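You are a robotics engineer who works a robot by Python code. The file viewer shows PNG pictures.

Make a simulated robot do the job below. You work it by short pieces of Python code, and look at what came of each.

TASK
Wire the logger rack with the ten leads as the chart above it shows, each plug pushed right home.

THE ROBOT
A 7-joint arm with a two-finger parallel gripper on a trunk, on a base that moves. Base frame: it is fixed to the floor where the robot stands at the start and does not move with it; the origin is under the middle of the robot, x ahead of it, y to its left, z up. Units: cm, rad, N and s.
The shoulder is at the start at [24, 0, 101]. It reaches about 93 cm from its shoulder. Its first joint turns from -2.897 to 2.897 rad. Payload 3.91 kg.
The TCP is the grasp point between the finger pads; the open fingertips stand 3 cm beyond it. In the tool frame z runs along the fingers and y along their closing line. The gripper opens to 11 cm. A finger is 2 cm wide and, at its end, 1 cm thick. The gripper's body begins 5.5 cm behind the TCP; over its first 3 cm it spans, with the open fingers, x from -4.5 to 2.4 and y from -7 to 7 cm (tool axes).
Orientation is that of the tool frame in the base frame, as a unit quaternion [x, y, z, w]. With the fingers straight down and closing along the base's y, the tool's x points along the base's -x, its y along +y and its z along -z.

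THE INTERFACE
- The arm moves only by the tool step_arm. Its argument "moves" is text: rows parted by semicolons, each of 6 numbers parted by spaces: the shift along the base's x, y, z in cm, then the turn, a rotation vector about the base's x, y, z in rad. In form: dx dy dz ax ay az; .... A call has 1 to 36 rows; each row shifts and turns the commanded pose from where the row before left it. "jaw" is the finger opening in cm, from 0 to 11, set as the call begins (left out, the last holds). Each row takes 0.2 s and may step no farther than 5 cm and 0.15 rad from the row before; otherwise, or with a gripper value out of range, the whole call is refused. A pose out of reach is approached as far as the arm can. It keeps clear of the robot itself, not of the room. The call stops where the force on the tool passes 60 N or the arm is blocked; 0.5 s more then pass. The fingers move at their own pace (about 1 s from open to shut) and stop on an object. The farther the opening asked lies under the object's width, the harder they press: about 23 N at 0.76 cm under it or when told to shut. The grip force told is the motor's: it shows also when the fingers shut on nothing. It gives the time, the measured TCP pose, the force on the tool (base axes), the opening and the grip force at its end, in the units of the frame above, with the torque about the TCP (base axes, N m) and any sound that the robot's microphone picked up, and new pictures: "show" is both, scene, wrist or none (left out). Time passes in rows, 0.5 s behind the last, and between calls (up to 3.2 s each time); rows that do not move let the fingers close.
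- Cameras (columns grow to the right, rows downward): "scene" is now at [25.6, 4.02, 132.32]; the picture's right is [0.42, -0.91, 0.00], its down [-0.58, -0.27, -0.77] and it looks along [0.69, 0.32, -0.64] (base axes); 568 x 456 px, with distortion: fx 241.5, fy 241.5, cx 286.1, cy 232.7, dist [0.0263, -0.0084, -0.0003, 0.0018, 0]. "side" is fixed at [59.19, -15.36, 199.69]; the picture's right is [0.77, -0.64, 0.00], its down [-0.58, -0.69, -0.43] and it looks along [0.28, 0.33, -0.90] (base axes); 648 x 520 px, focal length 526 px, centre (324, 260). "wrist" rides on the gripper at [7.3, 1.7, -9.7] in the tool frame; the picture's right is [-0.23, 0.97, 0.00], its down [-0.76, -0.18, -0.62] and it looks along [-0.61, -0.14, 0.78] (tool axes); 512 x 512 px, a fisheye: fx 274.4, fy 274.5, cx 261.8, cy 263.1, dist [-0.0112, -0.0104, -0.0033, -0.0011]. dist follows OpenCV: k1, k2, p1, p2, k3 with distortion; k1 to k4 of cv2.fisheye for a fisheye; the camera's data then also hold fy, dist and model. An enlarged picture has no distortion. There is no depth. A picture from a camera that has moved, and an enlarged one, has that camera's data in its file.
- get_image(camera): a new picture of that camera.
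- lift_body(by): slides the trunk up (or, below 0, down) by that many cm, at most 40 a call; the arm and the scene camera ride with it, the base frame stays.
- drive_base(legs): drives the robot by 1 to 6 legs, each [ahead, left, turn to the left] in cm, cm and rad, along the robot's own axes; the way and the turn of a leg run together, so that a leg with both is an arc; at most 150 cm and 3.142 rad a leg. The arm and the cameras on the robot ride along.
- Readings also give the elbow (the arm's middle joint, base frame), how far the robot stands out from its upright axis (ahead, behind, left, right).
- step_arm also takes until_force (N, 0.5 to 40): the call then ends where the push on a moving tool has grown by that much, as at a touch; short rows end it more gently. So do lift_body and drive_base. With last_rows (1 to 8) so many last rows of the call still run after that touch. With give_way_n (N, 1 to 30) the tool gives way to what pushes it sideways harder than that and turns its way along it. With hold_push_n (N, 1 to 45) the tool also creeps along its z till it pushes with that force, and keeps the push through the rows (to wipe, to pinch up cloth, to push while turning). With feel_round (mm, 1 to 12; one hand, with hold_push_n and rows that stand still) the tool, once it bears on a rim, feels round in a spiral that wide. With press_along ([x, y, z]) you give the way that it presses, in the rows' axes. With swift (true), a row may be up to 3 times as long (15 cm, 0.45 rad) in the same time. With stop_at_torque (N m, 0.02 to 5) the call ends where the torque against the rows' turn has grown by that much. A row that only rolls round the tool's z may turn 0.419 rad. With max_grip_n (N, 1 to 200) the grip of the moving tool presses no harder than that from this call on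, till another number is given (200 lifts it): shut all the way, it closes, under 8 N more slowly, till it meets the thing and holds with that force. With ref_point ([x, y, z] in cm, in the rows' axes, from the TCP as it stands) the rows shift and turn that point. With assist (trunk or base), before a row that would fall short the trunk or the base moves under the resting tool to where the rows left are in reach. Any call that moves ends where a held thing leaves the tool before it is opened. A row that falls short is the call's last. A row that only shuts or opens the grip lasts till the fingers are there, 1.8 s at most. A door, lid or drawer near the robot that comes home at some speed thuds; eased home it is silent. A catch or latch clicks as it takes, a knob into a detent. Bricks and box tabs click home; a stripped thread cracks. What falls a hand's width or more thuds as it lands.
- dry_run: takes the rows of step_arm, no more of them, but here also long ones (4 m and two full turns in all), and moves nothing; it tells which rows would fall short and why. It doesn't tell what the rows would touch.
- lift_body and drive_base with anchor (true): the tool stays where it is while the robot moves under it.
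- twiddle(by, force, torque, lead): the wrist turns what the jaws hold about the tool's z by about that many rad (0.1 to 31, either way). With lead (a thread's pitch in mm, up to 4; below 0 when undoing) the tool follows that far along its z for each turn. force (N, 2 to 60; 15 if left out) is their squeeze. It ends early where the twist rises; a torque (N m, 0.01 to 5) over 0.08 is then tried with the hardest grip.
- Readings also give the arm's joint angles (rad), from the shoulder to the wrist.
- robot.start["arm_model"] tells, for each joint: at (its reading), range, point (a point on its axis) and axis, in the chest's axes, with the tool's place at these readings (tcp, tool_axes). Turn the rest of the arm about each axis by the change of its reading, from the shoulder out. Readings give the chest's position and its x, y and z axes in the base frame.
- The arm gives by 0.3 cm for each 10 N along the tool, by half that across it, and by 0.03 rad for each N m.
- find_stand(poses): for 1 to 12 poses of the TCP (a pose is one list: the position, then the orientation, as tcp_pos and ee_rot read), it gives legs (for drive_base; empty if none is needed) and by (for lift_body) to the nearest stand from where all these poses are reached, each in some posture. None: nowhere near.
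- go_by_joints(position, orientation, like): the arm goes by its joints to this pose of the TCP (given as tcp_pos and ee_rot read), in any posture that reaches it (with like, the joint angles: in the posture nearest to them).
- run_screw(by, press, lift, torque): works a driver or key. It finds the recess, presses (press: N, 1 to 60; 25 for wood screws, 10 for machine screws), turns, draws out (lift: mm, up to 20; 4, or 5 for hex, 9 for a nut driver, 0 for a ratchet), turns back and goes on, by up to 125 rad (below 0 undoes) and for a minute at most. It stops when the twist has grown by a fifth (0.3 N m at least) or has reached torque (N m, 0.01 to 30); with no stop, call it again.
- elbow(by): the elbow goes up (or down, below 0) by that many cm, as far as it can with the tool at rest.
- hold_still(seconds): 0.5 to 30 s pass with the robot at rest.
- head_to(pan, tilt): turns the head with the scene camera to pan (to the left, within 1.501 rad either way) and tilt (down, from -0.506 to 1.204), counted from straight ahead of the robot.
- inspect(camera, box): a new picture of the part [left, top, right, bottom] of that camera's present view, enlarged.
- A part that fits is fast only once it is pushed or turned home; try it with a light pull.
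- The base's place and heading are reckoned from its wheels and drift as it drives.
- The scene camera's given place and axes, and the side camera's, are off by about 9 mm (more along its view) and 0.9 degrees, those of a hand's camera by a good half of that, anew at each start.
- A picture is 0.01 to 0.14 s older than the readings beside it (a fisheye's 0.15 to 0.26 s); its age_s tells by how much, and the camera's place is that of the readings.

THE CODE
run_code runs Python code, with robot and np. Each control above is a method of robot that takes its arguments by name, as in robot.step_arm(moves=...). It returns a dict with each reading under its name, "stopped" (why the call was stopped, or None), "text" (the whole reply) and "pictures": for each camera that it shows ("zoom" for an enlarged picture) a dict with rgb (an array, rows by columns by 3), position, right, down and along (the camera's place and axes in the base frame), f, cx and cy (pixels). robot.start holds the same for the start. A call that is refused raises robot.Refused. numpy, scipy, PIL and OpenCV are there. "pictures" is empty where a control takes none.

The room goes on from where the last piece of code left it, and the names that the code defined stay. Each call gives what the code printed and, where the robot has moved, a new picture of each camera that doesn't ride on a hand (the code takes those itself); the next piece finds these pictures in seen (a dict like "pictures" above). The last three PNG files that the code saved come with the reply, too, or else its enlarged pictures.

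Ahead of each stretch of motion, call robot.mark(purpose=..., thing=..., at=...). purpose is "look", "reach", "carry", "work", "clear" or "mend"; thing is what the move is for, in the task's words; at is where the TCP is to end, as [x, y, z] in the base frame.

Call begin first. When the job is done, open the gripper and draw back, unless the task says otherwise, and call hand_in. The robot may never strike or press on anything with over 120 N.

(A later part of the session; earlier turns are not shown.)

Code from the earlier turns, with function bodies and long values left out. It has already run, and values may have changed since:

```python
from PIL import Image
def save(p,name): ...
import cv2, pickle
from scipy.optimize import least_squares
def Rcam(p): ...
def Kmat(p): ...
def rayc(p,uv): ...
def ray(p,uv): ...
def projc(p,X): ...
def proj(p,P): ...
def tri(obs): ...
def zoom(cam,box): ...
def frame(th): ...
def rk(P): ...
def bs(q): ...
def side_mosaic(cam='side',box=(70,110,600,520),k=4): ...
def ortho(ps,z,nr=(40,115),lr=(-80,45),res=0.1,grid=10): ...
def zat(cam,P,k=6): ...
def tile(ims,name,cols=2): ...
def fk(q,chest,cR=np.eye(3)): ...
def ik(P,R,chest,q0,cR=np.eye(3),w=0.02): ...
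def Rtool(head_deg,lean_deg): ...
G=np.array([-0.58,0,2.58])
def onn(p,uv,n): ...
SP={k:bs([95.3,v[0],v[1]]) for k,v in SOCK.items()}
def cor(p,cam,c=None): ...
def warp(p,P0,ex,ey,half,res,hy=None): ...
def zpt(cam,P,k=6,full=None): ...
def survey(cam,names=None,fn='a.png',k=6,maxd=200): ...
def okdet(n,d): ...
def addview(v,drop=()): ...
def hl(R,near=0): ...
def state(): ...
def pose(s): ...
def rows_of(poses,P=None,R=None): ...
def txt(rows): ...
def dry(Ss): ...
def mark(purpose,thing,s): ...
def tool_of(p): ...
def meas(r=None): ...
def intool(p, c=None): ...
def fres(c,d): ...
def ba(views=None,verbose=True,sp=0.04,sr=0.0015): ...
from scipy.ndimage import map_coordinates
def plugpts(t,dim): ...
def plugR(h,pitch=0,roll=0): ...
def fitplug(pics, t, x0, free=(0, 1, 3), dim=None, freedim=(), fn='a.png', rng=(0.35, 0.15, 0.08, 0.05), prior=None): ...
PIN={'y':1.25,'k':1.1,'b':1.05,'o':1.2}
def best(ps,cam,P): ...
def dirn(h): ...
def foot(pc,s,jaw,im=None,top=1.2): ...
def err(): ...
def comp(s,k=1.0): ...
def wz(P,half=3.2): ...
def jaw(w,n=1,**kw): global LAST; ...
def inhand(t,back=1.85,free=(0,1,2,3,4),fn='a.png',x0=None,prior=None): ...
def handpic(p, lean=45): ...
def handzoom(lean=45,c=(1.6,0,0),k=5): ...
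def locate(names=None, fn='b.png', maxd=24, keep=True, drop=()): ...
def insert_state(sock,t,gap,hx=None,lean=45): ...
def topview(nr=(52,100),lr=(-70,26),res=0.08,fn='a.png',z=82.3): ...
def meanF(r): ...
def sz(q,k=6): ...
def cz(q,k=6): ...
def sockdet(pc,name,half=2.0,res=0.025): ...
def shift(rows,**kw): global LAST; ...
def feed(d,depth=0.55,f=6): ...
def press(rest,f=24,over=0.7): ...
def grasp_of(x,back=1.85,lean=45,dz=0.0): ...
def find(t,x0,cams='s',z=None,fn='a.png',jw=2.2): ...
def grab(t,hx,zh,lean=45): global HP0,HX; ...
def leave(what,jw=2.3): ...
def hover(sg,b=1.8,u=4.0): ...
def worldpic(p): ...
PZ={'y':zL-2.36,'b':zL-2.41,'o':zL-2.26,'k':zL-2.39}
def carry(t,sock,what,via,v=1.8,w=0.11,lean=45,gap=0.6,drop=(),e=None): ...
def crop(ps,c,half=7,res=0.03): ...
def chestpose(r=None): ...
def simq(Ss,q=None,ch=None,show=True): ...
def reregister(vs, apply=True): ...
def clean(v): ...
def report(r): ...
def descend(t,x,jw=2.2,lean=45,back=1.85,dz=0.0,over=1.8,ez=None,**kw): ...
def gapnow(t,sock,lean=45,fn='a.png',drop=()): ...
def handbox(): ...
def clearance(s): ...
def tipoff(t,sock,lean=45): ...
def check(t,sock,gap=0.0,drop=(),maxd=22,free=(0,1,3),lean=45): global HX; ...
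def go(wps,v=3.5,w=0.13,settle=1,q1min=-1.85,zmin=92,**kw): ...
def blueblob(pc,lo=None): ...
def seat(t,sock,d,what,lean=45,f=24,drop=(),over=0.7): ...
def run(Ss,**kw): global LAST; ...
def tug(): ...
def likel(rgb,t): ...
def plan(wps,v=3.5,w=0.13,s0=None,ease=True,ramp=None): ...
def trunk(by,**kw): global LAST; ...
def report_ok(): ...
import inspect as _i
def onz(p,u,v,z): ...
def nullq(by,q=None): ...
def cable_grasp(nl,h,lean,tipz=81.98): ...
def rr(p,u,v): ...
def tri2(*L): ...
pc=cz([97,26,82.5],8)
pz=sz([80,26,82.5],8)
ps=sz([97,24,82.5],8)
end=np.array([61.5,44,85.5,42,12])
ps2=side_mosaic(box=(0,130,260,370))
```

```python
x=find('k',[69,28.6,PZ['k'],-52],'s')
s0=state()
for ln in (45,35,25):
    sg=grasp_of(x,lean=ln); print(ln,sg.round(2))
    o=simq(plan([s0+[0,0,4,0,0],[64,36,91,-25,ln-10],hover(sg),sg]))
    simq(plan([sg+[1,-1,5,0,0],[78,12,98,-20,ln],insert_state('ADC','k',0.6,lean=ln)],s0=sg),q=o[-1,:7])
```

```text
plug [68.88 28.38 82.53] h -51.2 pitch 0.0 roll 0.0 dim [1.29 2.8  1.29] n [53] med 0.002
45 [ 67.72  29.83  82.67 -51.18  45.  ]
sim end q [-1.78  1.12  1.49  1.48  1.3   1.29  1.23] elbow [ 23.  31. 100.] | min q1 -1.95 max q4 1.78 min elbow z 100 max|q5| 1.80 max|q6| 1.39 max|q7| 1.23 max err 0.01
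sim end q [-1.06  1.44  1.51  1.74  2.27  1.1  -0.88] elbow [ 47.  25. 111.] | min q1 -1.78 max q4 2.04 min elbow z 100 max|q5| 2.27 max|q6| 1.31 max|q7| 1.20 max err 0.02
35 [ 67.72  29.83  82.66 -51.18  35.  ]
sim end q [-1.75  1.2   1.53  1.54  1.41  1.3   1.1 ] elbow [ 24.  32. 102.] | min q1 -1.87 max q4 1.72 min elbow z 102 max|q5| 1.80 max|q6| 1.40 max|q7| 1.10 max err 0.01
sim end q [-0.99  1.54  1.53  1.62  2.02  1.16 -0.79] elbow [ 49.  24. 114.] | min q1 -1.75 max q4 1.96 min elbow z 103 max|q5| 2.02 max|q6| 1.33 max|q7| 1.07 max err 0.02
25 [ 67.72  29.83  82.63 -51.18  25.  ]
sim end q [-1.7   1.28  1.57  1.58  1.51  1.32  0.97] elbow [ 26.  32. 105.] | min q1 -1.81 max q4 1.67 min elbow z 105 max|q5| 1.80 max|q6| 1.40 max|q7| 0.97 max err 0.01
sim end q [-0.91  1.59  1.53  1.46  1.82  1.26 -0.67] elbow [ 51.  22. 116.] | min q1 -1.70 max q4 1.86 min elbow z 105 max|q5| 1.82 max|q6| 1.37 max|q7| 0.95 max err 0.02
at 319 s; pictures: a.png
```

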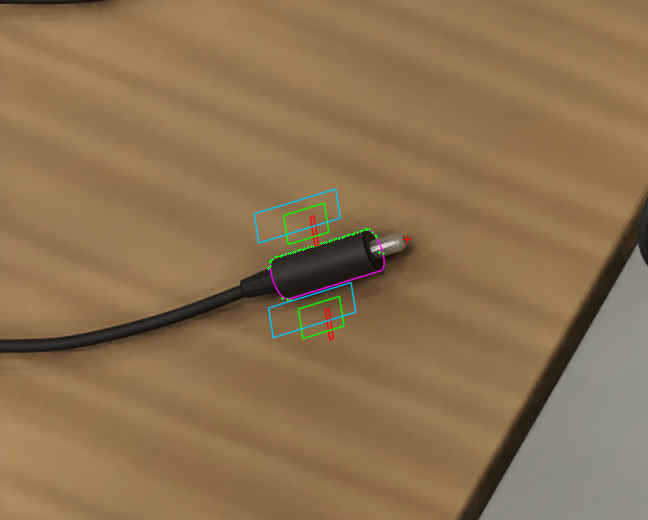

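```python
sg=grasp_of(x); s0=state()
wps=[s0+[0.5,0,3,-5,0],[66,39,90,-22,18],hover(sg)]
o=simq(plan(wps))
if o[:,0].min()>-1.86:
    mark('clear','cable of the second black lead',wps[0]); jaw(2.3)
    mark('reach','near plug of the second black lead',sg)
    go(wps,settle=2,q1min=-1.87)
    x=find('k',x[:4],'w'); locate(fn=None)
```

```text
sim end q [-1.8   1.16  1.42  1.5   1.27  1.36  1.2 ] elbow [ 23.  31. 101.] | min q1 -1.80 max q4 1.58 min elbow z 101 max|q5| 1.79 max|q6| 1.37 max|q7| 1.20 max err 0.00
t 319.9 G [61.75 44.24 85.67] h 42.3 lean 12.3 err [0.24 0.23 0.17] F [-0.1  0.5 -0.1] M [ 0.   -0.01 -0.01] w 2.31 elb [ 23.  34. 110.] q [-1.78  1.45  1.62  1.56  1.82  1.35 -0.64] 
t 323.6 G [66.94 31.49 86.73] h -51.0 lean 44.9 err [0.33 0.25 0.06] F [-0.7  0.1  0. ] M [-0.01 -0.01  0.02] w 2.31 elb [ 23.  31. 101.] q [-1.79  1.16  1.41  1.49  1.28  1.36  1.19] 
plug [68.73 28.01 82.53] h -53.4 pitch 0.0 roll 0.0 dim [1.29 2.8  1.29] n [58] med 0.003
located [ 66.94  31.49  86.73 -51.02  44.92] shift [ 0. -0.  0.] {}
at 324 s; pictures: scene, side, a.png
```

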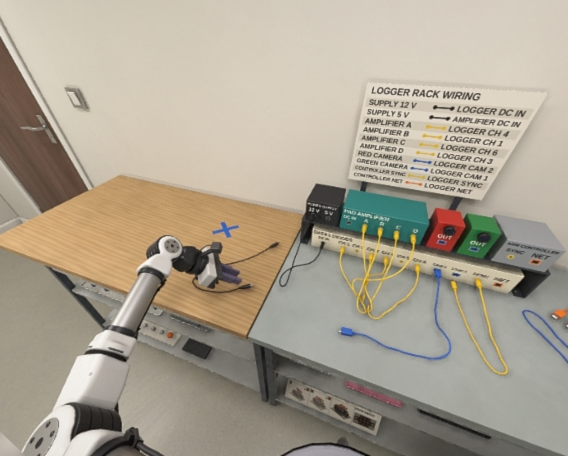

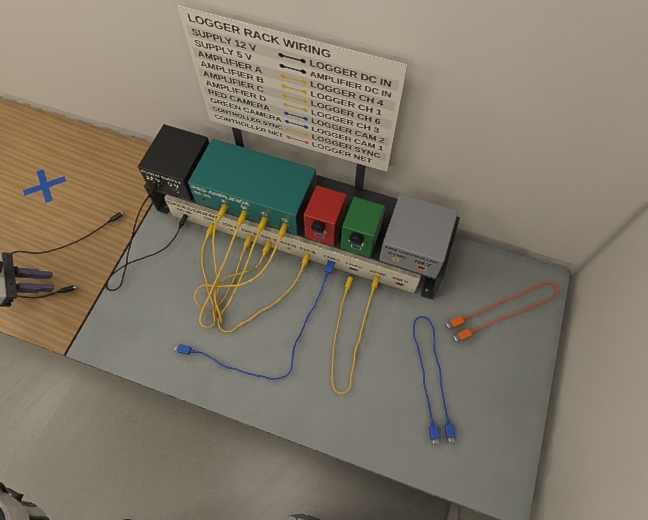

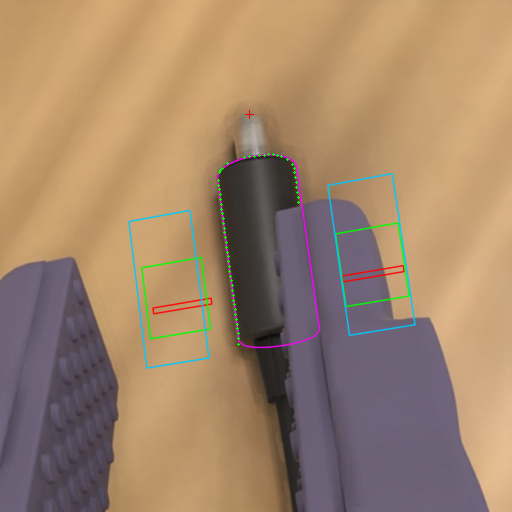

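```python
hx=descend('k',x,until_force=4)
```

```text
t 326.1 G [67.42 29.43 82.69] h -52.9 lean 45.1 err [0.12 0.2  0.07] F [0.3 0.5 0.5] M [-0.01 -0.02  0.01] w 2.19 elb [23. 31. 99.] q [-1.78  1.1   1.46  1.48  1.31  1.33  1.24] 
mean F [-0.148 -0.168  0.11 ]
plug [ 1.84  0.03 -0.14] h -3.2 pitch 0.0 roll 0.0 dim [1.29 2.8  1.29] n [54] med 0.011
at 326 s; pictures: scene, side, a.png
```

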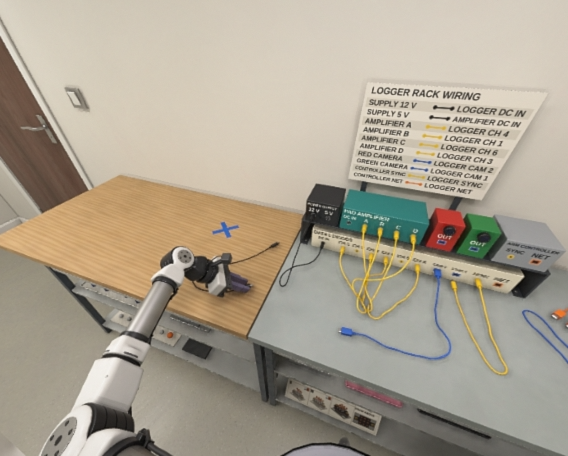

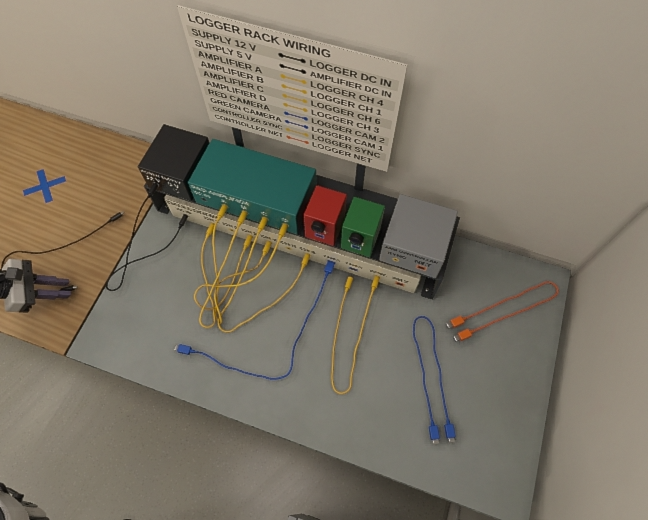

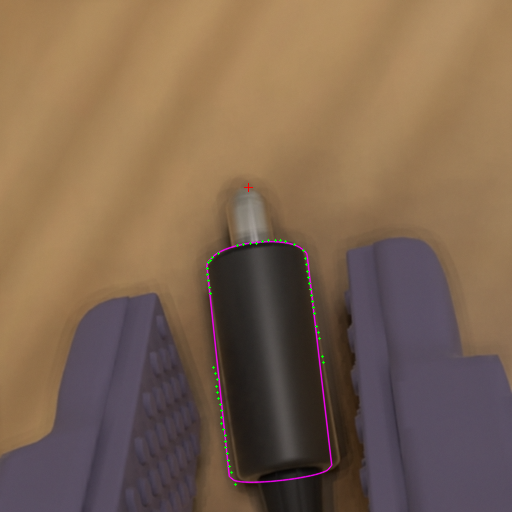

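```python
print(rk(SP['A']),rk(SP['ADC']))
jaw(0); HP0=handzoom(45)
HX=fitplug([HP0],'k',[1.84,0,-0.12,0,0],free=(0,1),fn=None)
d=carry('k','ADC','black plug to AMPLIFIER DC IN',via=lambda a,b:[a+[1.5,-2,4,3,0],[76,11,95,-22,45],b+[-4,0.3,0.3,0,0]],v=3.0,w=0.13,e=[0.2,0.2,0.05])
```

```text
[94.561 -2.435 96.349] [94.601  2.863 96.346]
t 327.1 G [67.41 29.43 82.68] h -52.9 lean 45.1 err [0.12 0.2  0.06] F [-0.6 -0.2  0.3] M [-0.02  0.   -0.02] w 1.15 elb [23. 31. 99.] q [-1.78  1.1   1.46  1.48  1.31  1.33  1.24] 
plug [ 1.89 -0.02 -0.12] h 0.0 pitch 0.0 roll 0.0 dim [1.29 2.8  1.29] n [36] med 0.007
t 331.0 G [91.15  2.8  96.56] h -0.4 lean 45.2 err [0.18 0.09 0.14] F [-0.5 -0.2  0.1] M [-0.03 -0.03  0.02] w 1.13 elb [ 47.  24. 106.] q [-1.04  1.32  1.4   1.74  2.34  1.19 -0.79] 
plug [ 1.94 -0.03 -0.12] h -1.0 pitch 0.0 roll 0.0 dim [1.29 2.8  1.29] n [31] med 0.004
located [91.15  2.8  96.56 -0.36 45.18] shift [ 0.  0. -0.] {}
tip to go [ 0.57  0.13 -0.1 ] axis yaw -1.0 pitch 0.2
at 331 s; pictures: scene, side, a.png, b.png
```

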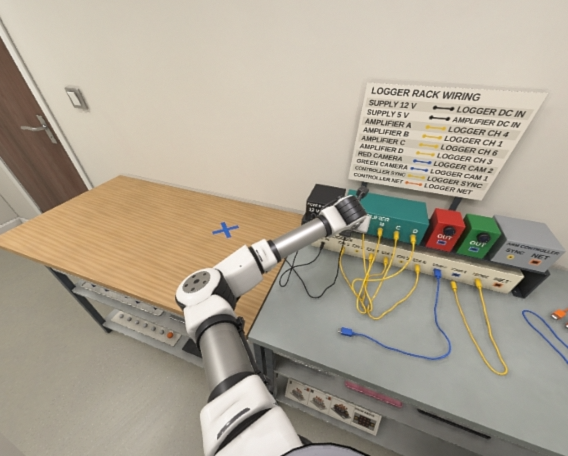

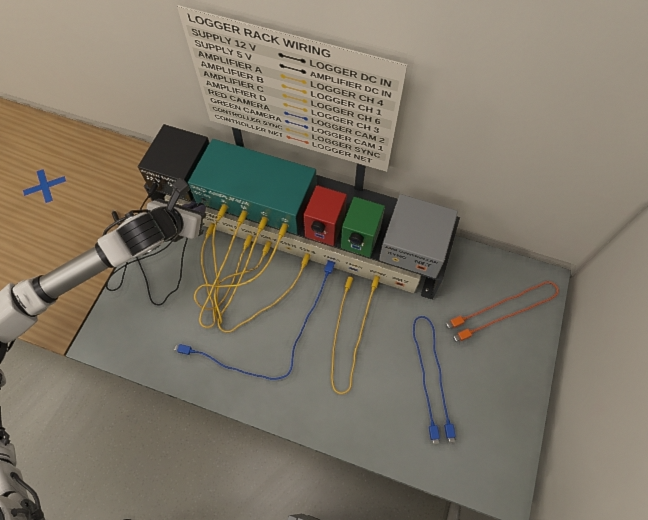

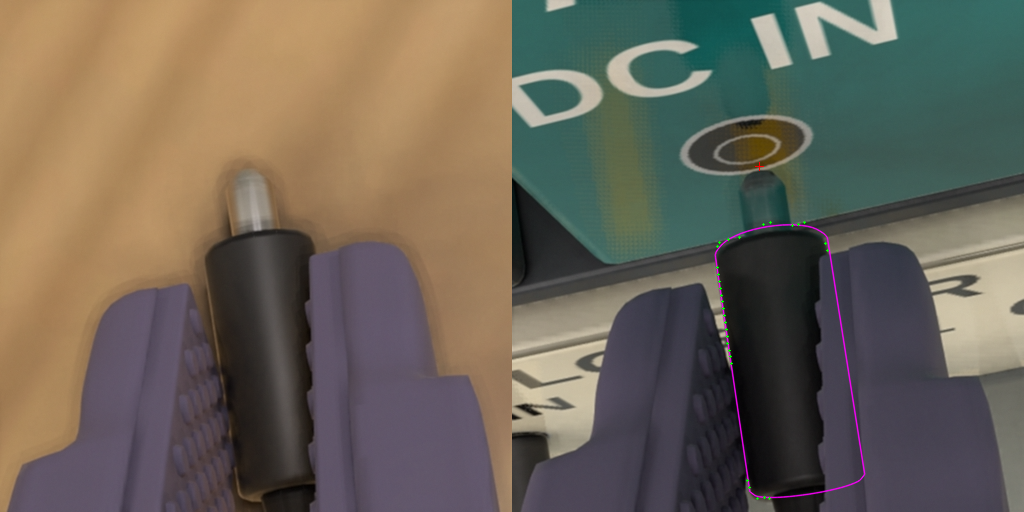

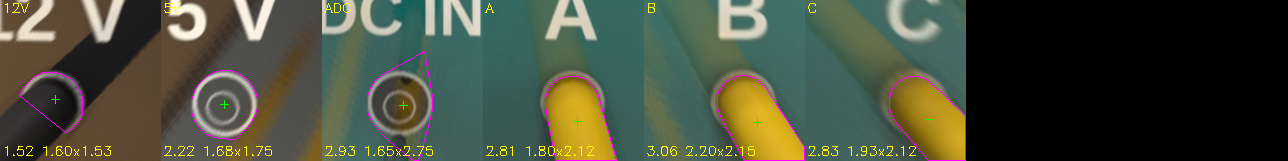

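```python
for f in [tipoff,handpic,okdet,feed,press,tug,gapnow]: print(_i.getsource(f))
def ringfit(sock,r=0.76,off=(0,0),rg=0.22):
    p=wz(SP[sock],2.2); g=cv2.GaussianBlur(p['rgb'].astype(np.float32).min(-1),(0,0),1.0); c=rk(SP[sock])+[0,*off]
    for rg_ in (rg,0.1,0.06):
        an=np.linspace(0,2*np.pi,72,endpoint=False); rs=r+np.linspace(-rg_,rg_,41); pts=[]
        for a in an:
            Q=c+np.outer(rs,[0,np.cos(a),np.sin(a)]); uv=proj(p,bs(Q))-.5; v=map_coordinates(g,[uv[:,1],uv[:,0]],order=1); k=np.argmax(v)
            if 0<k<40 and v[k]-max(v[0],v[-1])>8: pts.append(Q[k,1:])
        pts=np.array(pts); s=least_squares(lambda y:np.linalg.norm(pts-y[:2],axis=1)-y[2],[c[1],c[2],r],loss='cauchy',f_scale=0.02); c=np.r_[c[0],s.x[:2]]; r=s.x[2]
    im=p['rgb'].astype(np.uint8).copy()
    for q in proj(p,bs(np.c_[np.full(len(pts),c[0]),pts])): cv2.circle(im,(int(q[0]),int(q[1])),1,(255,0,255),-1)
    print(sock,'seen at',(c-rk(SP[sock])).round(3),'r %.3f n %d'%(r,len(pts))); return c,p,im
cA,pA,imA=ringfit('ADC',off=(0,0)); c5,p5,im5=ringfit('5V'); tile([imA,im5],'a.png')
```

```text
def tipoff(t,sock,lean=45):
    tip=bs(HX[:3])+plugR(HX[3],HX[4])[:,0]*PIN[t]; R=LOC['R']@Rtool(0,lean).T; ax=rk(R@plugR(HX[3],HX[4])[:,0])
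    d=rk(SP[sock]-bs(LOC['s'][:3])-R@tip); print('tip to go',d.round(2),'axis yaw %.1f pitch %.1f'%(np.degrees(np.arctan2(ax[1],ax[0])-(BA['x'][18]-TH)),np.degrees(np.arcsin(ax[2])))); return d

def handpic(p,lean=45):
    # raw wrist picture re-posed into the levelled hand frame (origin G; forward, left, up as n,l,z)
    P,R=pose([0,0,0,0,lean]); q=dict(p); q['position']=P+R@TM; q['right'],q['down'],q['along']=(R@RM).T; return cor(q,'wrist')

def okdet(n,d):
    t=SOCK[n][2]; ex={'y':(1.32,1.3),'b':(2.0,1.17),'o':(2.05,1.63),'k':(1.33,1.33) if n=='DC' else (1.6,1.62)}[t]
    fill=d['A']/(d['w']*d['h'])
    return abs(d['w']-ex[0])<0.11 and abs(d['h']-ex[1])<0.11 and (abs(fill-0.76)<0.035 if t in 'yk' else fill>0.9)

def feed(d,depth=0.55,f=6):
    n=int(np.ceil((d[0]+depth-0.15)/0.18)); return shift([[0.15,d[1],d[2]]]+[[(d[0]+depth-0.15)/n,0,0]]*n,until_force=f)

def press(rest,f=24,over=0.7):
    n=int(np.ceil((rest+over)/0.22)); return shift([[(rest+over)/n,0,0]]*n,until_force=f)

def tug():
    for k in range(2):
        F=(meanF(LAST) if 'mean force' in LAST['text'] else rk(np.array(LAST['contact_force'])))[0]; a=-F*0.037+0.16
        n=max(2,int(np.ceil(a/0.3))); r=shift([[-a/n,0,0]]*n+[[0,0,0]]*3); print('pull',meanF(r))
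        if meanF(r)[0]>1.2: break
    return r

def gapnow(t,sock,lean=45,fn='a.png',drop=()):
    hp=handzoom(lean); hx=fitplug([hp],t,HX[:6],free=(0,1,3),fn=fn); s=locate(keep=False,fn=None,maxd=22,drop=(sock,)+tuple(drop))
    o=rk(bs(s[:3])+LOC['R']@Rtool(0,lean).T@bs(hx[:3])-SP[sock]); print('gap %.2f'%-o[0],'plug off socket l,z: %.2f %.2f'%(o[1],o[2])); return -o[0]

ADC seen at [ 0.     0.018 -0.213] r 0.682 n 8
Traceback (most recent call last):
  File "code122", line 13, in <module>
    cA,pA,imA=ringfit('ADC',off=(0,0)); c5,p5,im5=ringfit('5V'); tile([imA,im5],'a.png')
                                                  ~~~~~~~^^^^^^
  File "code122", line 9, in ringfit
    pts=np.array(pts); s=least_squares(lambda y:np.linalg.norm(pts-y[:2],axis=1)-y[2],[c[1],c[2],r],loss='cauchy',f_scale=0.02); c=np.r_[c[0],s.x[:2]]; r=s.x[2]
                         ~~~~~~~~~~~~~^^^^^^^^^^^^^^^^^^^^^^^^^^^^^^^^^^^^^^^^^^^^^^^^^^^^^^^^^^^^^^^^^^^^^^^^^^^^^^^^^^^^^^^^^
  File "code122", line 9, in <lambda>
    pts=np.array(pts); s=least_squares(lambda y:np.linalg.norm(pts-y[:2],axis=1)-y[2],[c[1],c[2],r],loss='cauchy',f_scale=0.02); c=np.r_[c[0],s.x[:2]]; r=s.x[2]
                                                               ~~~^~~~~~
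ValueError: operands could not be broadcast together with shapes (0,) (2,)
at 331 s; pictures: 1595_zoom.png, 1597_zoom.png
```

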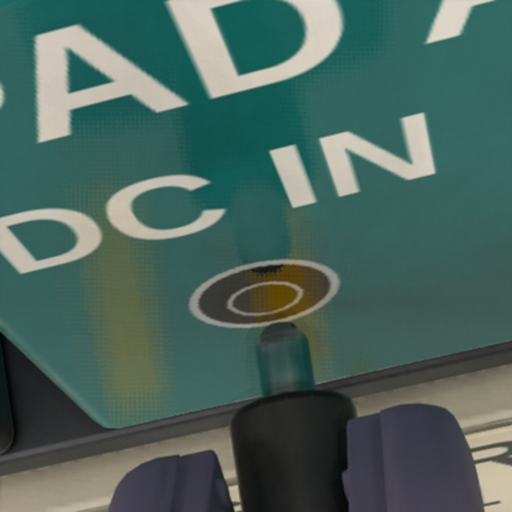

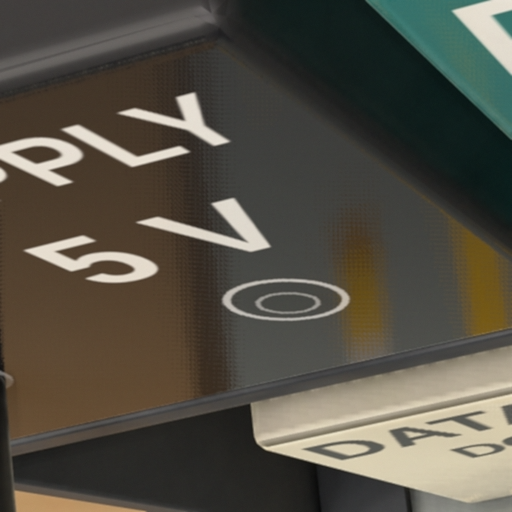

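```python
def ringfit(sock,uv0=None,r=0.76,rg=0.25):
    p=wz(SP[sock],2.2); g=cv2.GaussianBlur(p['rgb'].astype(np.float32).min(-1),(0,0),1.0); c=rk(SP[sock])
    print('expected px',proj(p,SP[sock]).round(1))
    if uv0 is not None:
        o,rv=rr(p,*uv0); o=rk(o); rv=rk(rv); c=o+rv*(c[0]-o[0])/rv[0]
    for rg_ in (rg,0.15,0.12):
        an=np.linspace(0,2*np.pi,72,endpoint=False); rs=r+np.linspace(-rg_,rg_,41); pts=[]
        for a in an:
            Q=c+np.outer(rs,[0,np.cos(a),np.sin(a)]); uv=proj(p,bs(Q))-.5; v=map_coordinates(g,[uv[:,1],uv[:,0]],order=1); k=np.argmax(v)
            if 0<k<40 and v[k]-max(v[0],v[-1])>8: pts.append(Q[k,1:])
        pts=np.array(pts); s=least_squares(lambda y:np.linalg.norm(pts-y[:2],axis=1)-y[2],[c[1],c[2],r],loss='cauchy',f_scale=0.02); c=np.r_[c[0],s.x[:2]]; r=s.x[2]
    im=p['rgb'].astype(np.uint8).copy()
    for q in proj(p,bs(np.c_[np.full(len(pts),c[0]),pts])): cv2.circle(im,(int(q[0]),int(q[1])),1,(255,0,255),-1)
    print(sock,'seen at',(c-rk(SP[sock])).round(3),'r %.3f n %d'%(r,len(pts))); return c,p,im
cA,pA,imA=ringfit('ADC',(265,293)); c5,p5,im5=ringfit('5V',(286,299)); tile([imA,im5],'a.png'); print(rk(pA['position']))
```

```text
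expected px [259.6 272.5]
ADC seen at [ 0.     0.062 -0.554] r 0.753 n 72
expected px [288.5 280.9]
5V seen at [ 0.     0.423 -0.581] r 0.741 n 72
[ 87.999   0.95  110.344]
at 331 s; pictures: a.png
```

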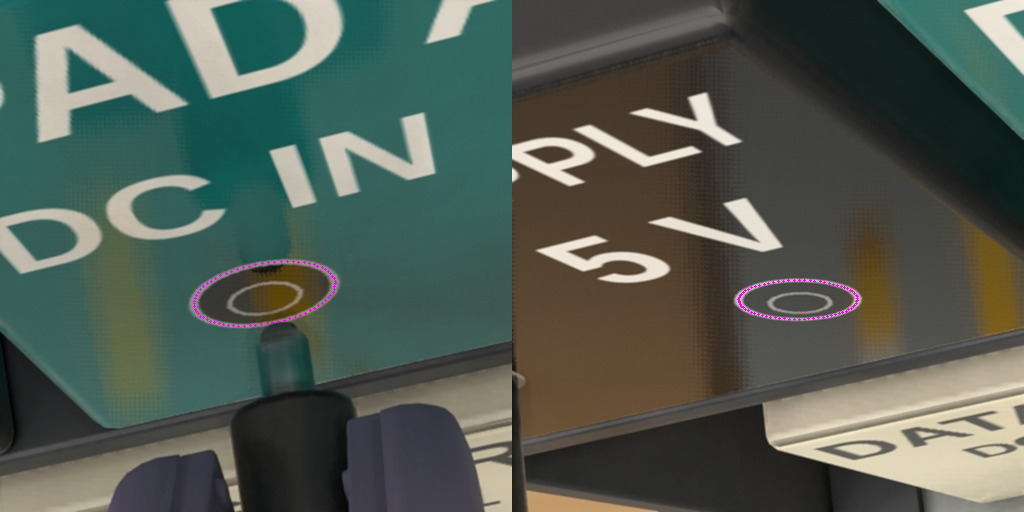

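```python
HX[:4]=[1.92,-0.02,-0.12,0]
ok=seat('k','ADC',np.array([0.3,0.1,-0.04]),'black plug into AMPLIFIER DC IN'); print(ok)
```

```text
t 332.3 G [91.69  2.72 96.45] h -0.5 lean 45.1 err [ 0.03 -0.09  0.07] F [-2.4 -1.9  0. ] M [-0.08  0.05 -0.09] w 1.16 elb [ 47.  24. 107.] q [-1.03  1.32  1.4   1.72  2.33  1.18 -0.78] 
t 333.7 G [92.64  2.81 96.57] h -0.4 lean 44.5 err [-0.26  0.    0.2 ] F [-14.3  -2.8   1. ] M [-0.03  0.26 -0.12] w 1.15 elb [ 48.  23. 107.] q [-1.01  1.33  1.39  1.68  2.31  1.18 -0.77] 
  > heard: snap
t 335.0 G [92.7   2.79 96.43] h -0.5 lean 45.3 err [ 0.47 -0.01  0.04] F [ 4.7 -5.3 -1.1] M [-0.08 -0.04 -0.15] w 1.17 elb [ 48.  24. 107.] q [-1.02  1.32  1.4   1.7   2.32  1.17 -0.77] 
pull [ 2.952 -4.504 -0.27 ]
plug [ 1.95  0.02 -0.12] h 0.4 pitch 0.0 roll 0.0 dim [1.29 2.8  1.29] n [35] med 0.004
located [92.7   2.79 96.43 -0.54 45.32] shift [ 0. -0.  0.] {}
gap -0.05 plug off socket l,z: -0.07 -0.03
True
at 335 s; pictures: scene, side, a.png
```

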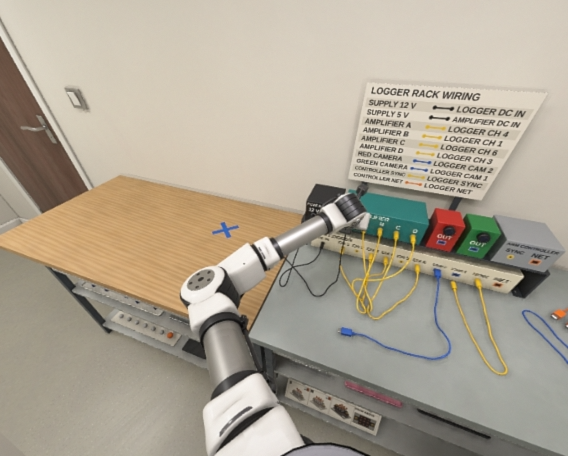

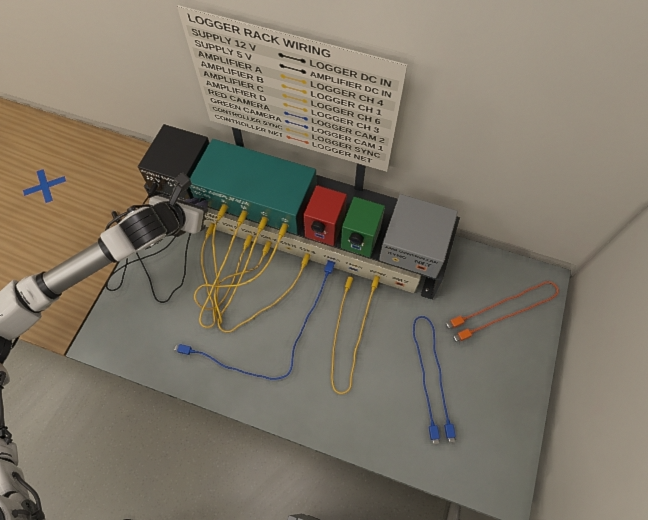

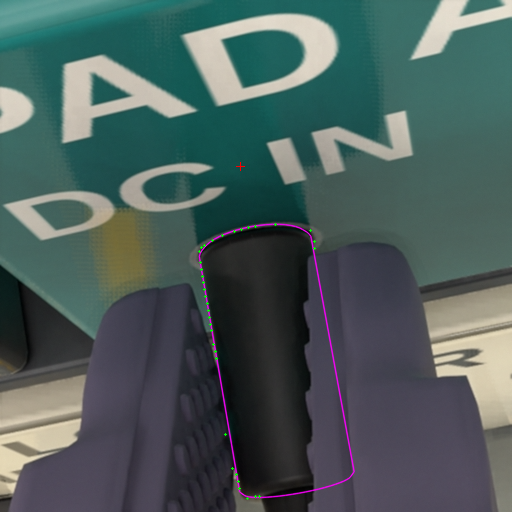

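```python
tile([sz([86,26,82.5],6),cz([84,24,82.5],5)],'a.png')
Image.fromarray(robot.get_image(camera='wrist')['pictures']['wrist']['rgb'].astype(np.uint8)).save('b.png')
```

```text
at 335 s; pictures: a.png, b.png
```

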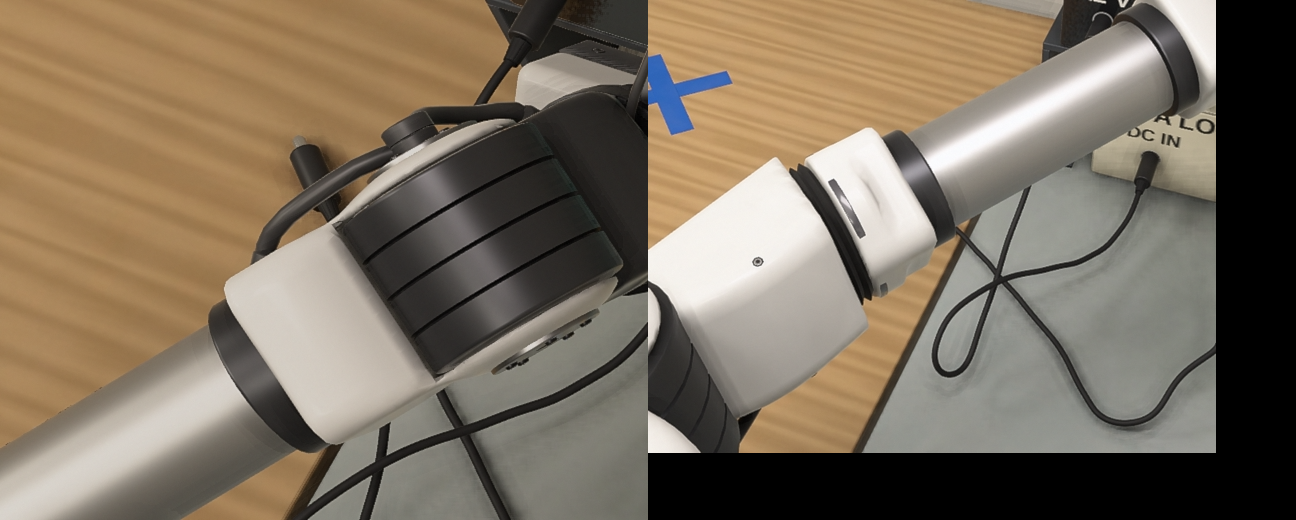

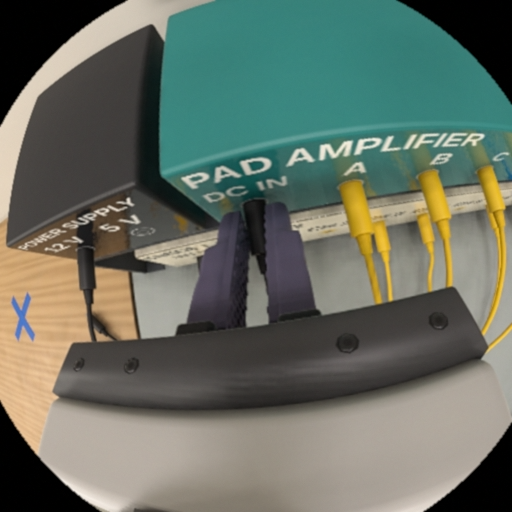

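```python
p=sz([86,26,82.5],6); a=onz(p,303,154,PZ['k']); b=onz(p,331,210,PZ['k']); h=np.degrees(np.arctan2(*(a-b)[1::-1])); print(a,b,h)
x=np.r_[a,h,0,0]; sg=grasp_of(x); print(sg); qq=clearance(sg)
print(qq.round(1))
pc=cz([84,24,82.5],5); ps=sz([76,17,84],6); tile([ps,pc],'a.png')
```

```text
[90.345 29.292 82.526] [88.292 26.829 82.526] 50.19341429356319
[89.161 27.871 82.666 50.193 45.   ]
h 50 lean 45 nearest [[92.2, 20.6, 90.5], [91.7, 27.6, 83.5], [90.8, 26.5, 82.1]] lowest body z 86.7
[[79.3 27.  87.1]
 [76.8 24.  91. ]
 [90.1 18.  87.1]
 [87.6 15.  91. ]
 [81.5 29.6 90.5]
 [79.  26.6 94.4]
 [92.2 20.6 90.5]
 [89.7 17.6 94.4]
 [81.1 22.1 86.7]
 [79.3 20.  89.5]
 [85.  18.9 86.7]
 [83.2 16.8 89.5]
 [82.1 23.3 88.2]
 [80.3 21.1 91. ]
 [85.9 20.1 88.2]
 [84.1 17.9 91. ]
 [87.5 29.2 82.1]
 [90.8 26.5 82.1]
 [88.5 30.3 83.5]
 [91.7 27.6 83.5]
 [88.6 26.4 96.9]
 [88.7 25.8 99.9]
 [86.5 24.6 96.6]
 [86.6 24.  99.7]
 [90.4 24.3 96.4]
 [90.5 23.7 99.5]
 [88.3 22.5 96.2]
 [88.4 22.  99.2]]
at 335 s; pictures: a.png
```

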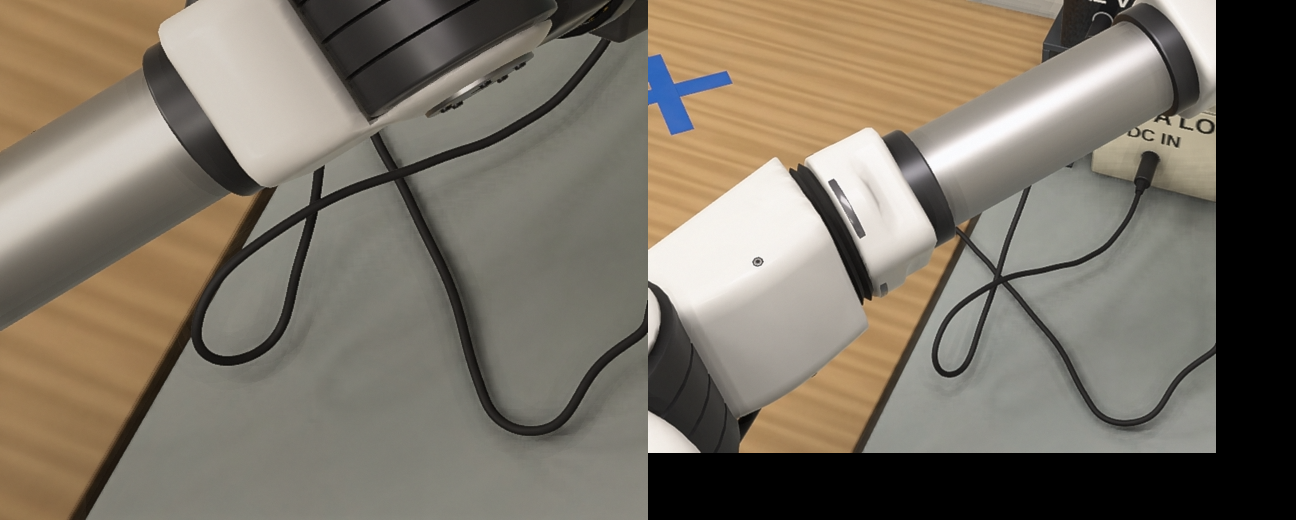

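```python
strand=np.array([[94.5,15.1,96.35],[90.5,15.1,96.3],[87.5,15.2,96.0],[84.8,15.3,95.2],[81.2,15.5,92.8],[77.7,15.7,89.7],[72,16,86.5]])
dense=lambda S:np.concatenate([np.linspace(a,b,12) for a,b in zip(S[:-1],S[1:])])
def handdist(s,pts):
    P,R=pose(s); q=(bs(pts)-P)@R
    def box(lo,hi): return np.linalg.norm(np.maximum(np.maximum(np.array(lo)-q,q-np.array(hi)),0),axis=1)
    cyl=np.hypot(np.maximum(np.hypot(q[:,0],q[:,1])-5.2,0),np.maximum(np.maximum(q[:,2]+8.5,-30-q[:,2]),0))
    return dict(body=box([-4.5,-7.3,-9.5],[2.4,7.3,-5.5]).min().round(1),wrist=cyl.min().round(1),conn=box([-8.5,-2.5,-14],[-4,2.5,-8]).min().round(1),cam=box([4,-0.5,-13],[9.5,4,-8.5]).min().round(1),fing=box([-1.2,-3.6,-5.5],[1.2,3.6,3]).min().round(1))
rackp=np.array([[94.6,l_,z_] for l_ in np.arange(-5,19.5,1) for z_ in np.arange(82,104,1)])
for ln in (45,35,30,25,20):
    sg=grasp_of(x,lean=ln); print(ln,handdist(sg,dense(strand)),handdist(sg,rackp),'\n   ins',handdist(insert_state('5V','k',-0.95,lean=ln),rackp))
```

```text
45 {'body': np.float64(4.3), 'wrist': np.float64(0.0), 'conn': np.float64(0.2), 'cam': np.float64(4.2), 'fing': np.float64(9.5)} {'body': np.float64(2.6), 'wrist': np.float64(5.7), 'conn': np.float64(9.9), 'cam': np.float64(5.9), 'fing': np.float64(6.3)} 
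   ins {'body': np.float64(5.6), 'wrist': np.float64(7.8), 'conn': np.float64(11.8), 'cam': np.float64(7.8), 'fing': np.float64(0.5)}
35 {'body': np.float64(4.6), 'wrist': np.float64(0.7), 'conn': np.float64(0.0), 'cam': np.float64(6.5), 'fing': np.float64(9.6)} {'body': np.float64(2.6), 'wrist': np.float64(5.0), 'conn': np.float64(9.2), 'cam': np.float64(5.9), 'fing': np.float64(6.3)} 
   ins {'body': np.float64(4.4), 'wrist': np.float64(6.8), 'conn': np.float64(10.7), 'cam': np.float64(6.8), 'fing': np.float64(0.2)}
30 {'body': np.float64(4.6), 'wrist': np.float64(1.7), 'conn': np.float64(0.0), 'cam': np.float64(7.6), 'fing': np.float64(9.7)} {'body': np.float64(2.6), 'wrist': np.float64(4.8), 'conn': np.float64(8.9), 'cam': np.float64(5.9), 'fing': np.float64(6.3)} 
   ins {'body': np.float64(3.8), 'wrist': np.float64(6.3), 'conn': np.float64(10.1), 'cam': np.float64(6.4), 'fing': np.float64(0.1)}
25 {'body': np.float64(4.4), 'wrist': np.float64(2.8), 'conn': np.float64(0.2), 'cam': np.float64(8.7), 'fing': np.float64(9.8)} {'body': np.float64(2.6), 'wrist': np.float64(4.7), 'conn': np.float64(8.5), 'cam': np.float64(5.9), 'fing': np.float64(6.3)} 
   ins {'body': np.float64(3.3), 'wrist': np.float64(5.9), 'conn': np.float64(9.6), 'cam': np.float64(6.0), 'fing': np.float64(0.1)}
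20 {'body': np.float64(4.1), 'wrist': np.float64(3.9), 'conn': np.float64(1.2), 'cam': np.float64(9.8), 'fing': np.float64(10.0)} {'body': np.float64(2.6), 'wrist': np.float64(4.7), 'conn': np.float64(8.2), 'cam': np.float64(6.3), 'fing': np.float64(6.3)} 
   ins {'body': np.float64(2.7), 'wrist': np.float64(5.6), 'conn': np.float64(9.0), 'cam': np.float64(5.6), 'fing': np.float64(0.1)}
at 335 s; pictures: none, as the robot has not moved
```

```python
def handdist(s,pts):
    P,R=pose(s); q=(bs(pts)-P)@R
    def box(lo,hi): return np.linalg.norm(np.maximum(np.maximum(np.array(lo)-q,q-np.array(hi)),0),axis=1)
    cyl=np.hypot(np.maximum(np.hypot(q[:,0],q[:,1])-5.0,0),np.maximum(np.maximum(q[:,2]+9.5,-30-q[:,2]),0))
    return np.array([box([-2.4,-7.2,-11],[2.4,7.2,-5.5]).min(),cyl.min(),box([-5.5,-2.5,-12],[-2.4,2.5,-7]).min(),box([4,-0.5,-13],[9.5,4,-8.5]).min(),box([-1.05,-3.4,-5.5],[1.05,3.4,3]).min()])
def pathclear(wps,pts,s0=None):
    D=np.array([handdist(s,pts) for s in plan(wps,2,0.08,s0=s0)]); print('least room body, wrist, box, camera, fingers:',D.min(0).round(1),D.argmin(0),len(D))
LN=27
sg=grasp_of(x,1.95,LN); s0=state(); w=s0+[-2.2,0,2.6,0,0]; hv=sg+[-0.3,-0.3,4,0,0]
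wps=[w,[87,12,102,15,38],[87,25,99,42,28],[88.5,28,92,50,LN],hv]
pathclear(wps,dense(strand)); pathclear(wps,rackp); o=simq(plan(wps))
leave('black plug in AMPLIFIER DC IN'); mark('reach','other plug of the second black lead',sg)
go(wps,settle=2)
x=find('k',x[:4],'w'); locate(fn=None)
```

```text
least room body, wrist, box, camera, fingers: [2.3 3.6 2.9 9.3 4.5] [21 21 21 21 10] 22
least room body, wrist, box, camera, fingers: [2.7 5.2 8.1 5.9 1.5] [21 21 21 21  0] 22
sim end q [-1.06  1.31  1.4   1.22  2.29  1.42 -1.12] elbow [ 47.  25. 106.] | min q1 -1.15 max q4 1.82 min elbow z 106 max|q5| 2.31 max|q6| 1.57 max|q7| 1.12 max err 0.01
t 336.4 G [92.61  2.89 96.52] h -0.6 lean 45.3 err [0.37 0.09 0.13] F [-0.2  0.7 -0.5] M [-0.04 -0.    0.  ] w 2.35 elb [ 48.  24. 107.] q [-1.02  1.32  1.39  1.7   2.32  1.17 -0.77] 
t 339.6 G [89.   27.73 86.85] h 50.5 lean 27.0 err [0.21 0.23 0.21] F [0.1 0.1 1. ] M [-0.05 -0.02 -0.01] w 2.35 elb [ 47.  24. 106.] q [-1.05  1.32  1.41  1.21  2.29  1.42 -1.12] 
plug [90.13 29.07 82.53] h 48.8 pitch 0.0 roll 0.0 dim [1.29 2.8  1.29] n [46] med 0.002
located [89.   27.73 86.85 50.46 27.03] shift [0. 0. 0.] {}
at 340 s; pictures: scene, side, a.png
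```

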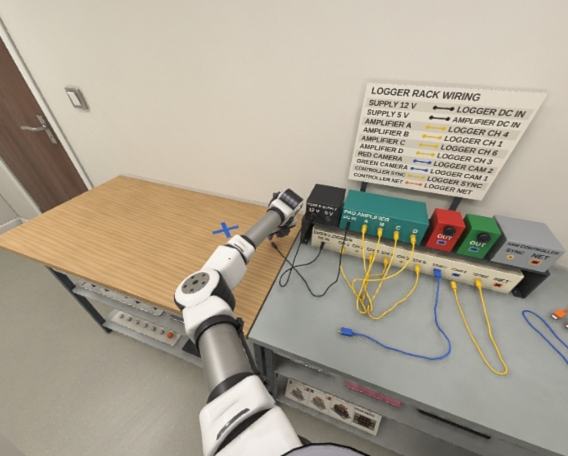

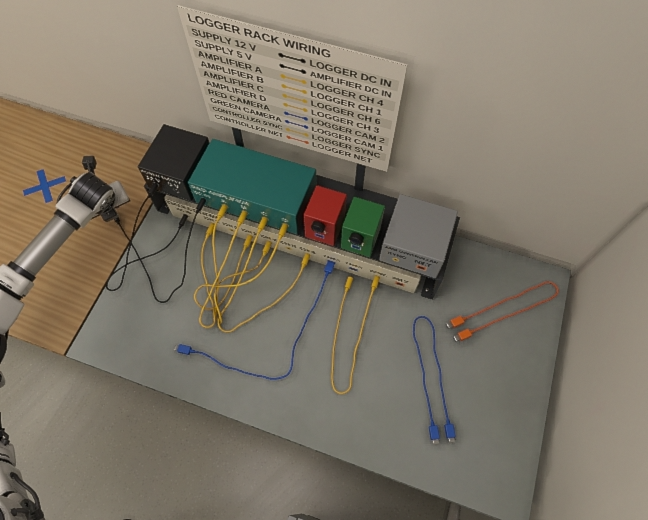

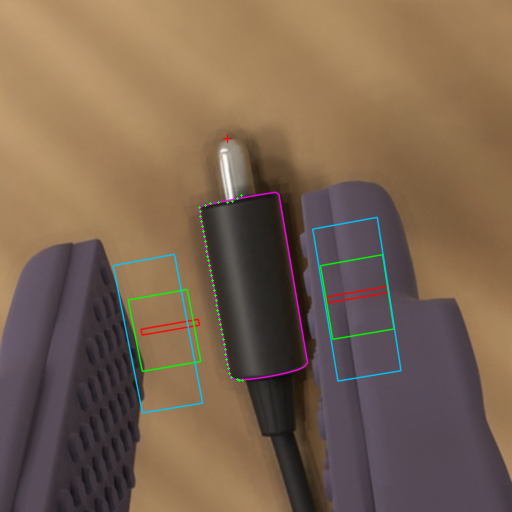

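```python
hx=descend('k',x,lean=LN,back=1.95,until_force=4)
```

```text
t 341.9 G [88.96 27.53 82.51] h 49.1 lean 27.1 err [0.32 0.15 0.02] F [-0.1  0.3  0. ] M [ 0.03 -0.05  0.01] w 2.28 elb [ 47.  24. 104.] q [-1.05  1.27  1.44  1.19  2.32  1.35 -1.11] 
mean F [ 0.218 -0.142  0.51 ]
plug [ 1.97  0.1  -0.11] h -3.8 pitch 0.0 roll 0.0 dim [1.29 2.8  1.29] n [16] med 0.005
at 342 s; pictures: scene, side, a.png
```

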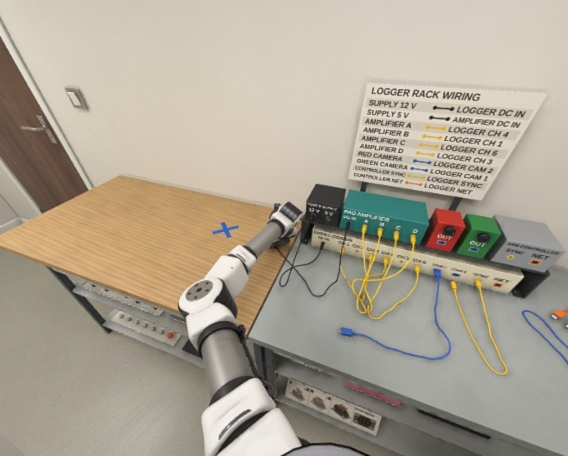

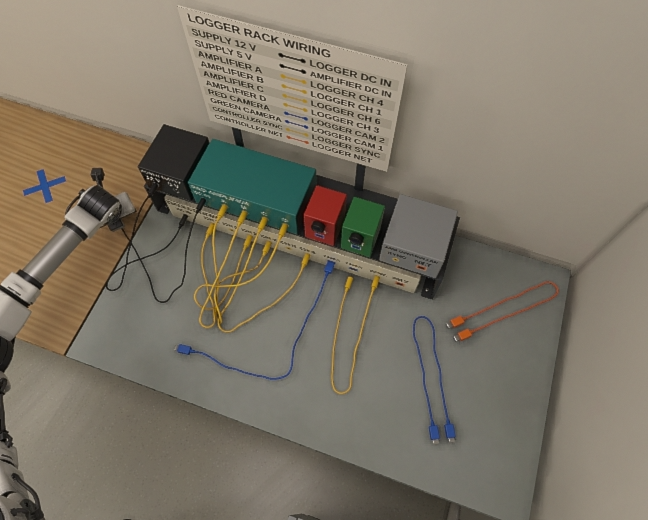

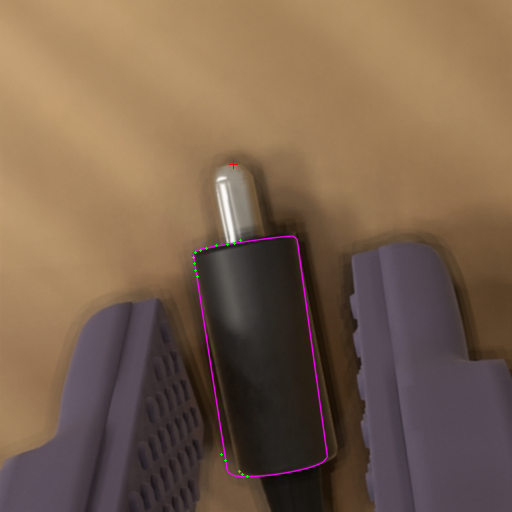

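```python
jaw(0); HP0=handzoom(LN)
HX=fitplug([HP0],'k',[1.97,0,0.0,0,0],free=(0,1),fn=None)
via=lambda a,b:[a+[-3,1,2.5,0,0],[73,28.5,86.5,42,LN],[64.5,20,88,25,LN],[68,11,93,8,LN],b+[-6,0,0.3,0,0]]
s5=insert_state('5V','k',0.6,lean=LN); simq(plan(via(state(),s5)+[s5])); pathclear(via(state(),s5)+[s5],dense(strand))
d=carry('k','5V','black plug to SUPPLY 5 V',via=via,v=3.2,w=0.13,lean=LN,e=[0.25,0.15,0.05])
```

```text
t 342.8 G [88.96 27.51 82.51] h 49.1 lean 27.1 err [0.33 0.13 0.02] F [ 0.5 -1.  -0.3] M [-0.02  0.    0.02] w 1.16 elb [ 47.  24. 105.] q [-1.05  1.27  1.44  1.19  2.32  1.35 -1.11] 
plug [1.98 0.01 0.  ] h 0.0 pitch 0.0 roll 0.0 dim [1.29 2.8  1.29] n [15] med 0.003
sim end q [-1.    1.42  1.34  1.45  1.97  1.36 -0.49] elbow [ 48.  24. 110.] | min q1 -1.77 max q4 2.31 min elbow z 102 max|q5| 2.31 max|q6| 1.53 max|q7| 1.14 max err 0.02
least room body, wrist, box, camera, fingers: [2.4 2.8 2.3 8.2 1.8] [ 1  0  0  0 33] 34
t 347.8 G [91.19  9.98 96.23] h -0.2 lean 27.2 err [ 0.31  0.21 -0.07] F [ 0.1  0.3 -0.8] M [-0.01  0.01  0.02] w 1.16 elb [ 48.  24. 111.] q [-1.    1.43  1.35  1.45  1.97  1.36 -0.51] 
plug [2.02 0.02 0.  ] h 0.6 pitch 0.0 roll 0.0 dim [1.29 2.8  1.29] n [34] med 0.010
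located [91.19  9.98 96.23 -0.15 27.2 ] shift [ 0. -0. -0.] {}
tip to go [ 0.5  -0.12  0.11] axis yaw 0.9 pitch 0.2
at 348 s; pictures: scene, side, a.png, b.png
```

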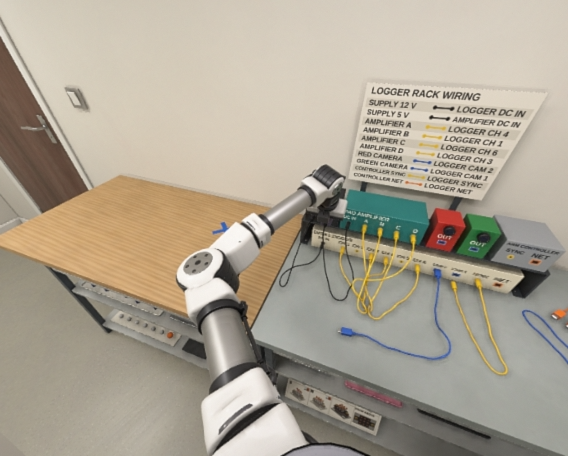

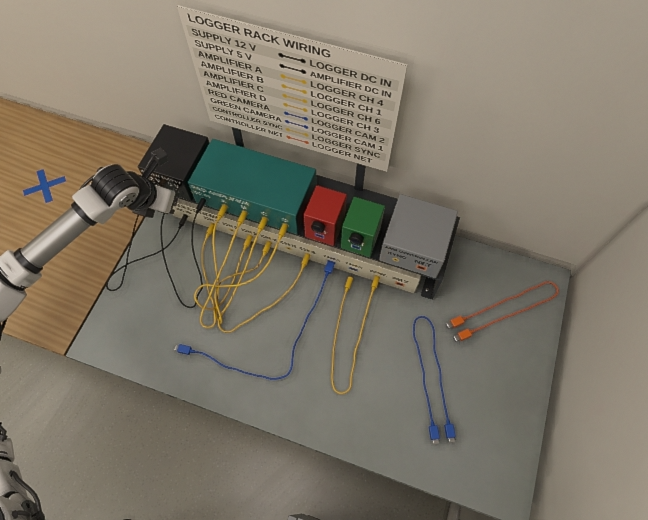

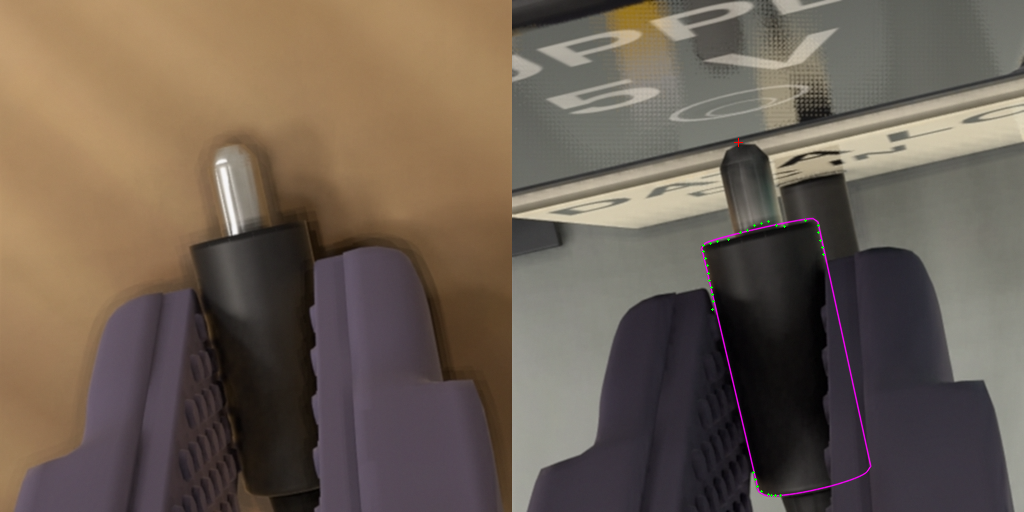

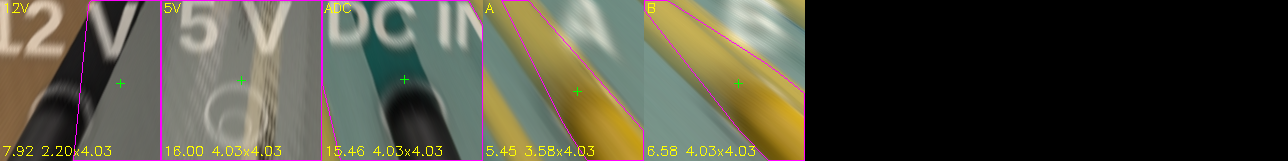

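```python
def byring(t,sock,uv,lean,dz=-0.04):
    hp=handzoom(lean); P,R=meas(); Rh=R@Rtool(0,lean).T; o,rv=rr(hp,*uv); g=P+R@G+[0,0,dz]
    o2=g+Rh@o; r2=Rh@rv; X=o2+r2*(SP[sock][2]-o2[2])/r2[2]; tip=g+Rh@(bs(HX[:3])+plugR(HX[3],HX[4])[:,0]*PIN[t])
    print('ring seen off',rk(X-SP[sock]).round(2),'tip to go',rk(X-tip).round(2)); return rk(X-tip)
HX[:4]=[1.99,0.01,0.01,0]
d=byring('k','5V',(227,104),LN)
```

```text
ring seen off [-0.14  0.01  0.  ] tip to go [ 0.39 -0.08  0.14]
at 348 s; pictures: 1662_zoom.png
```

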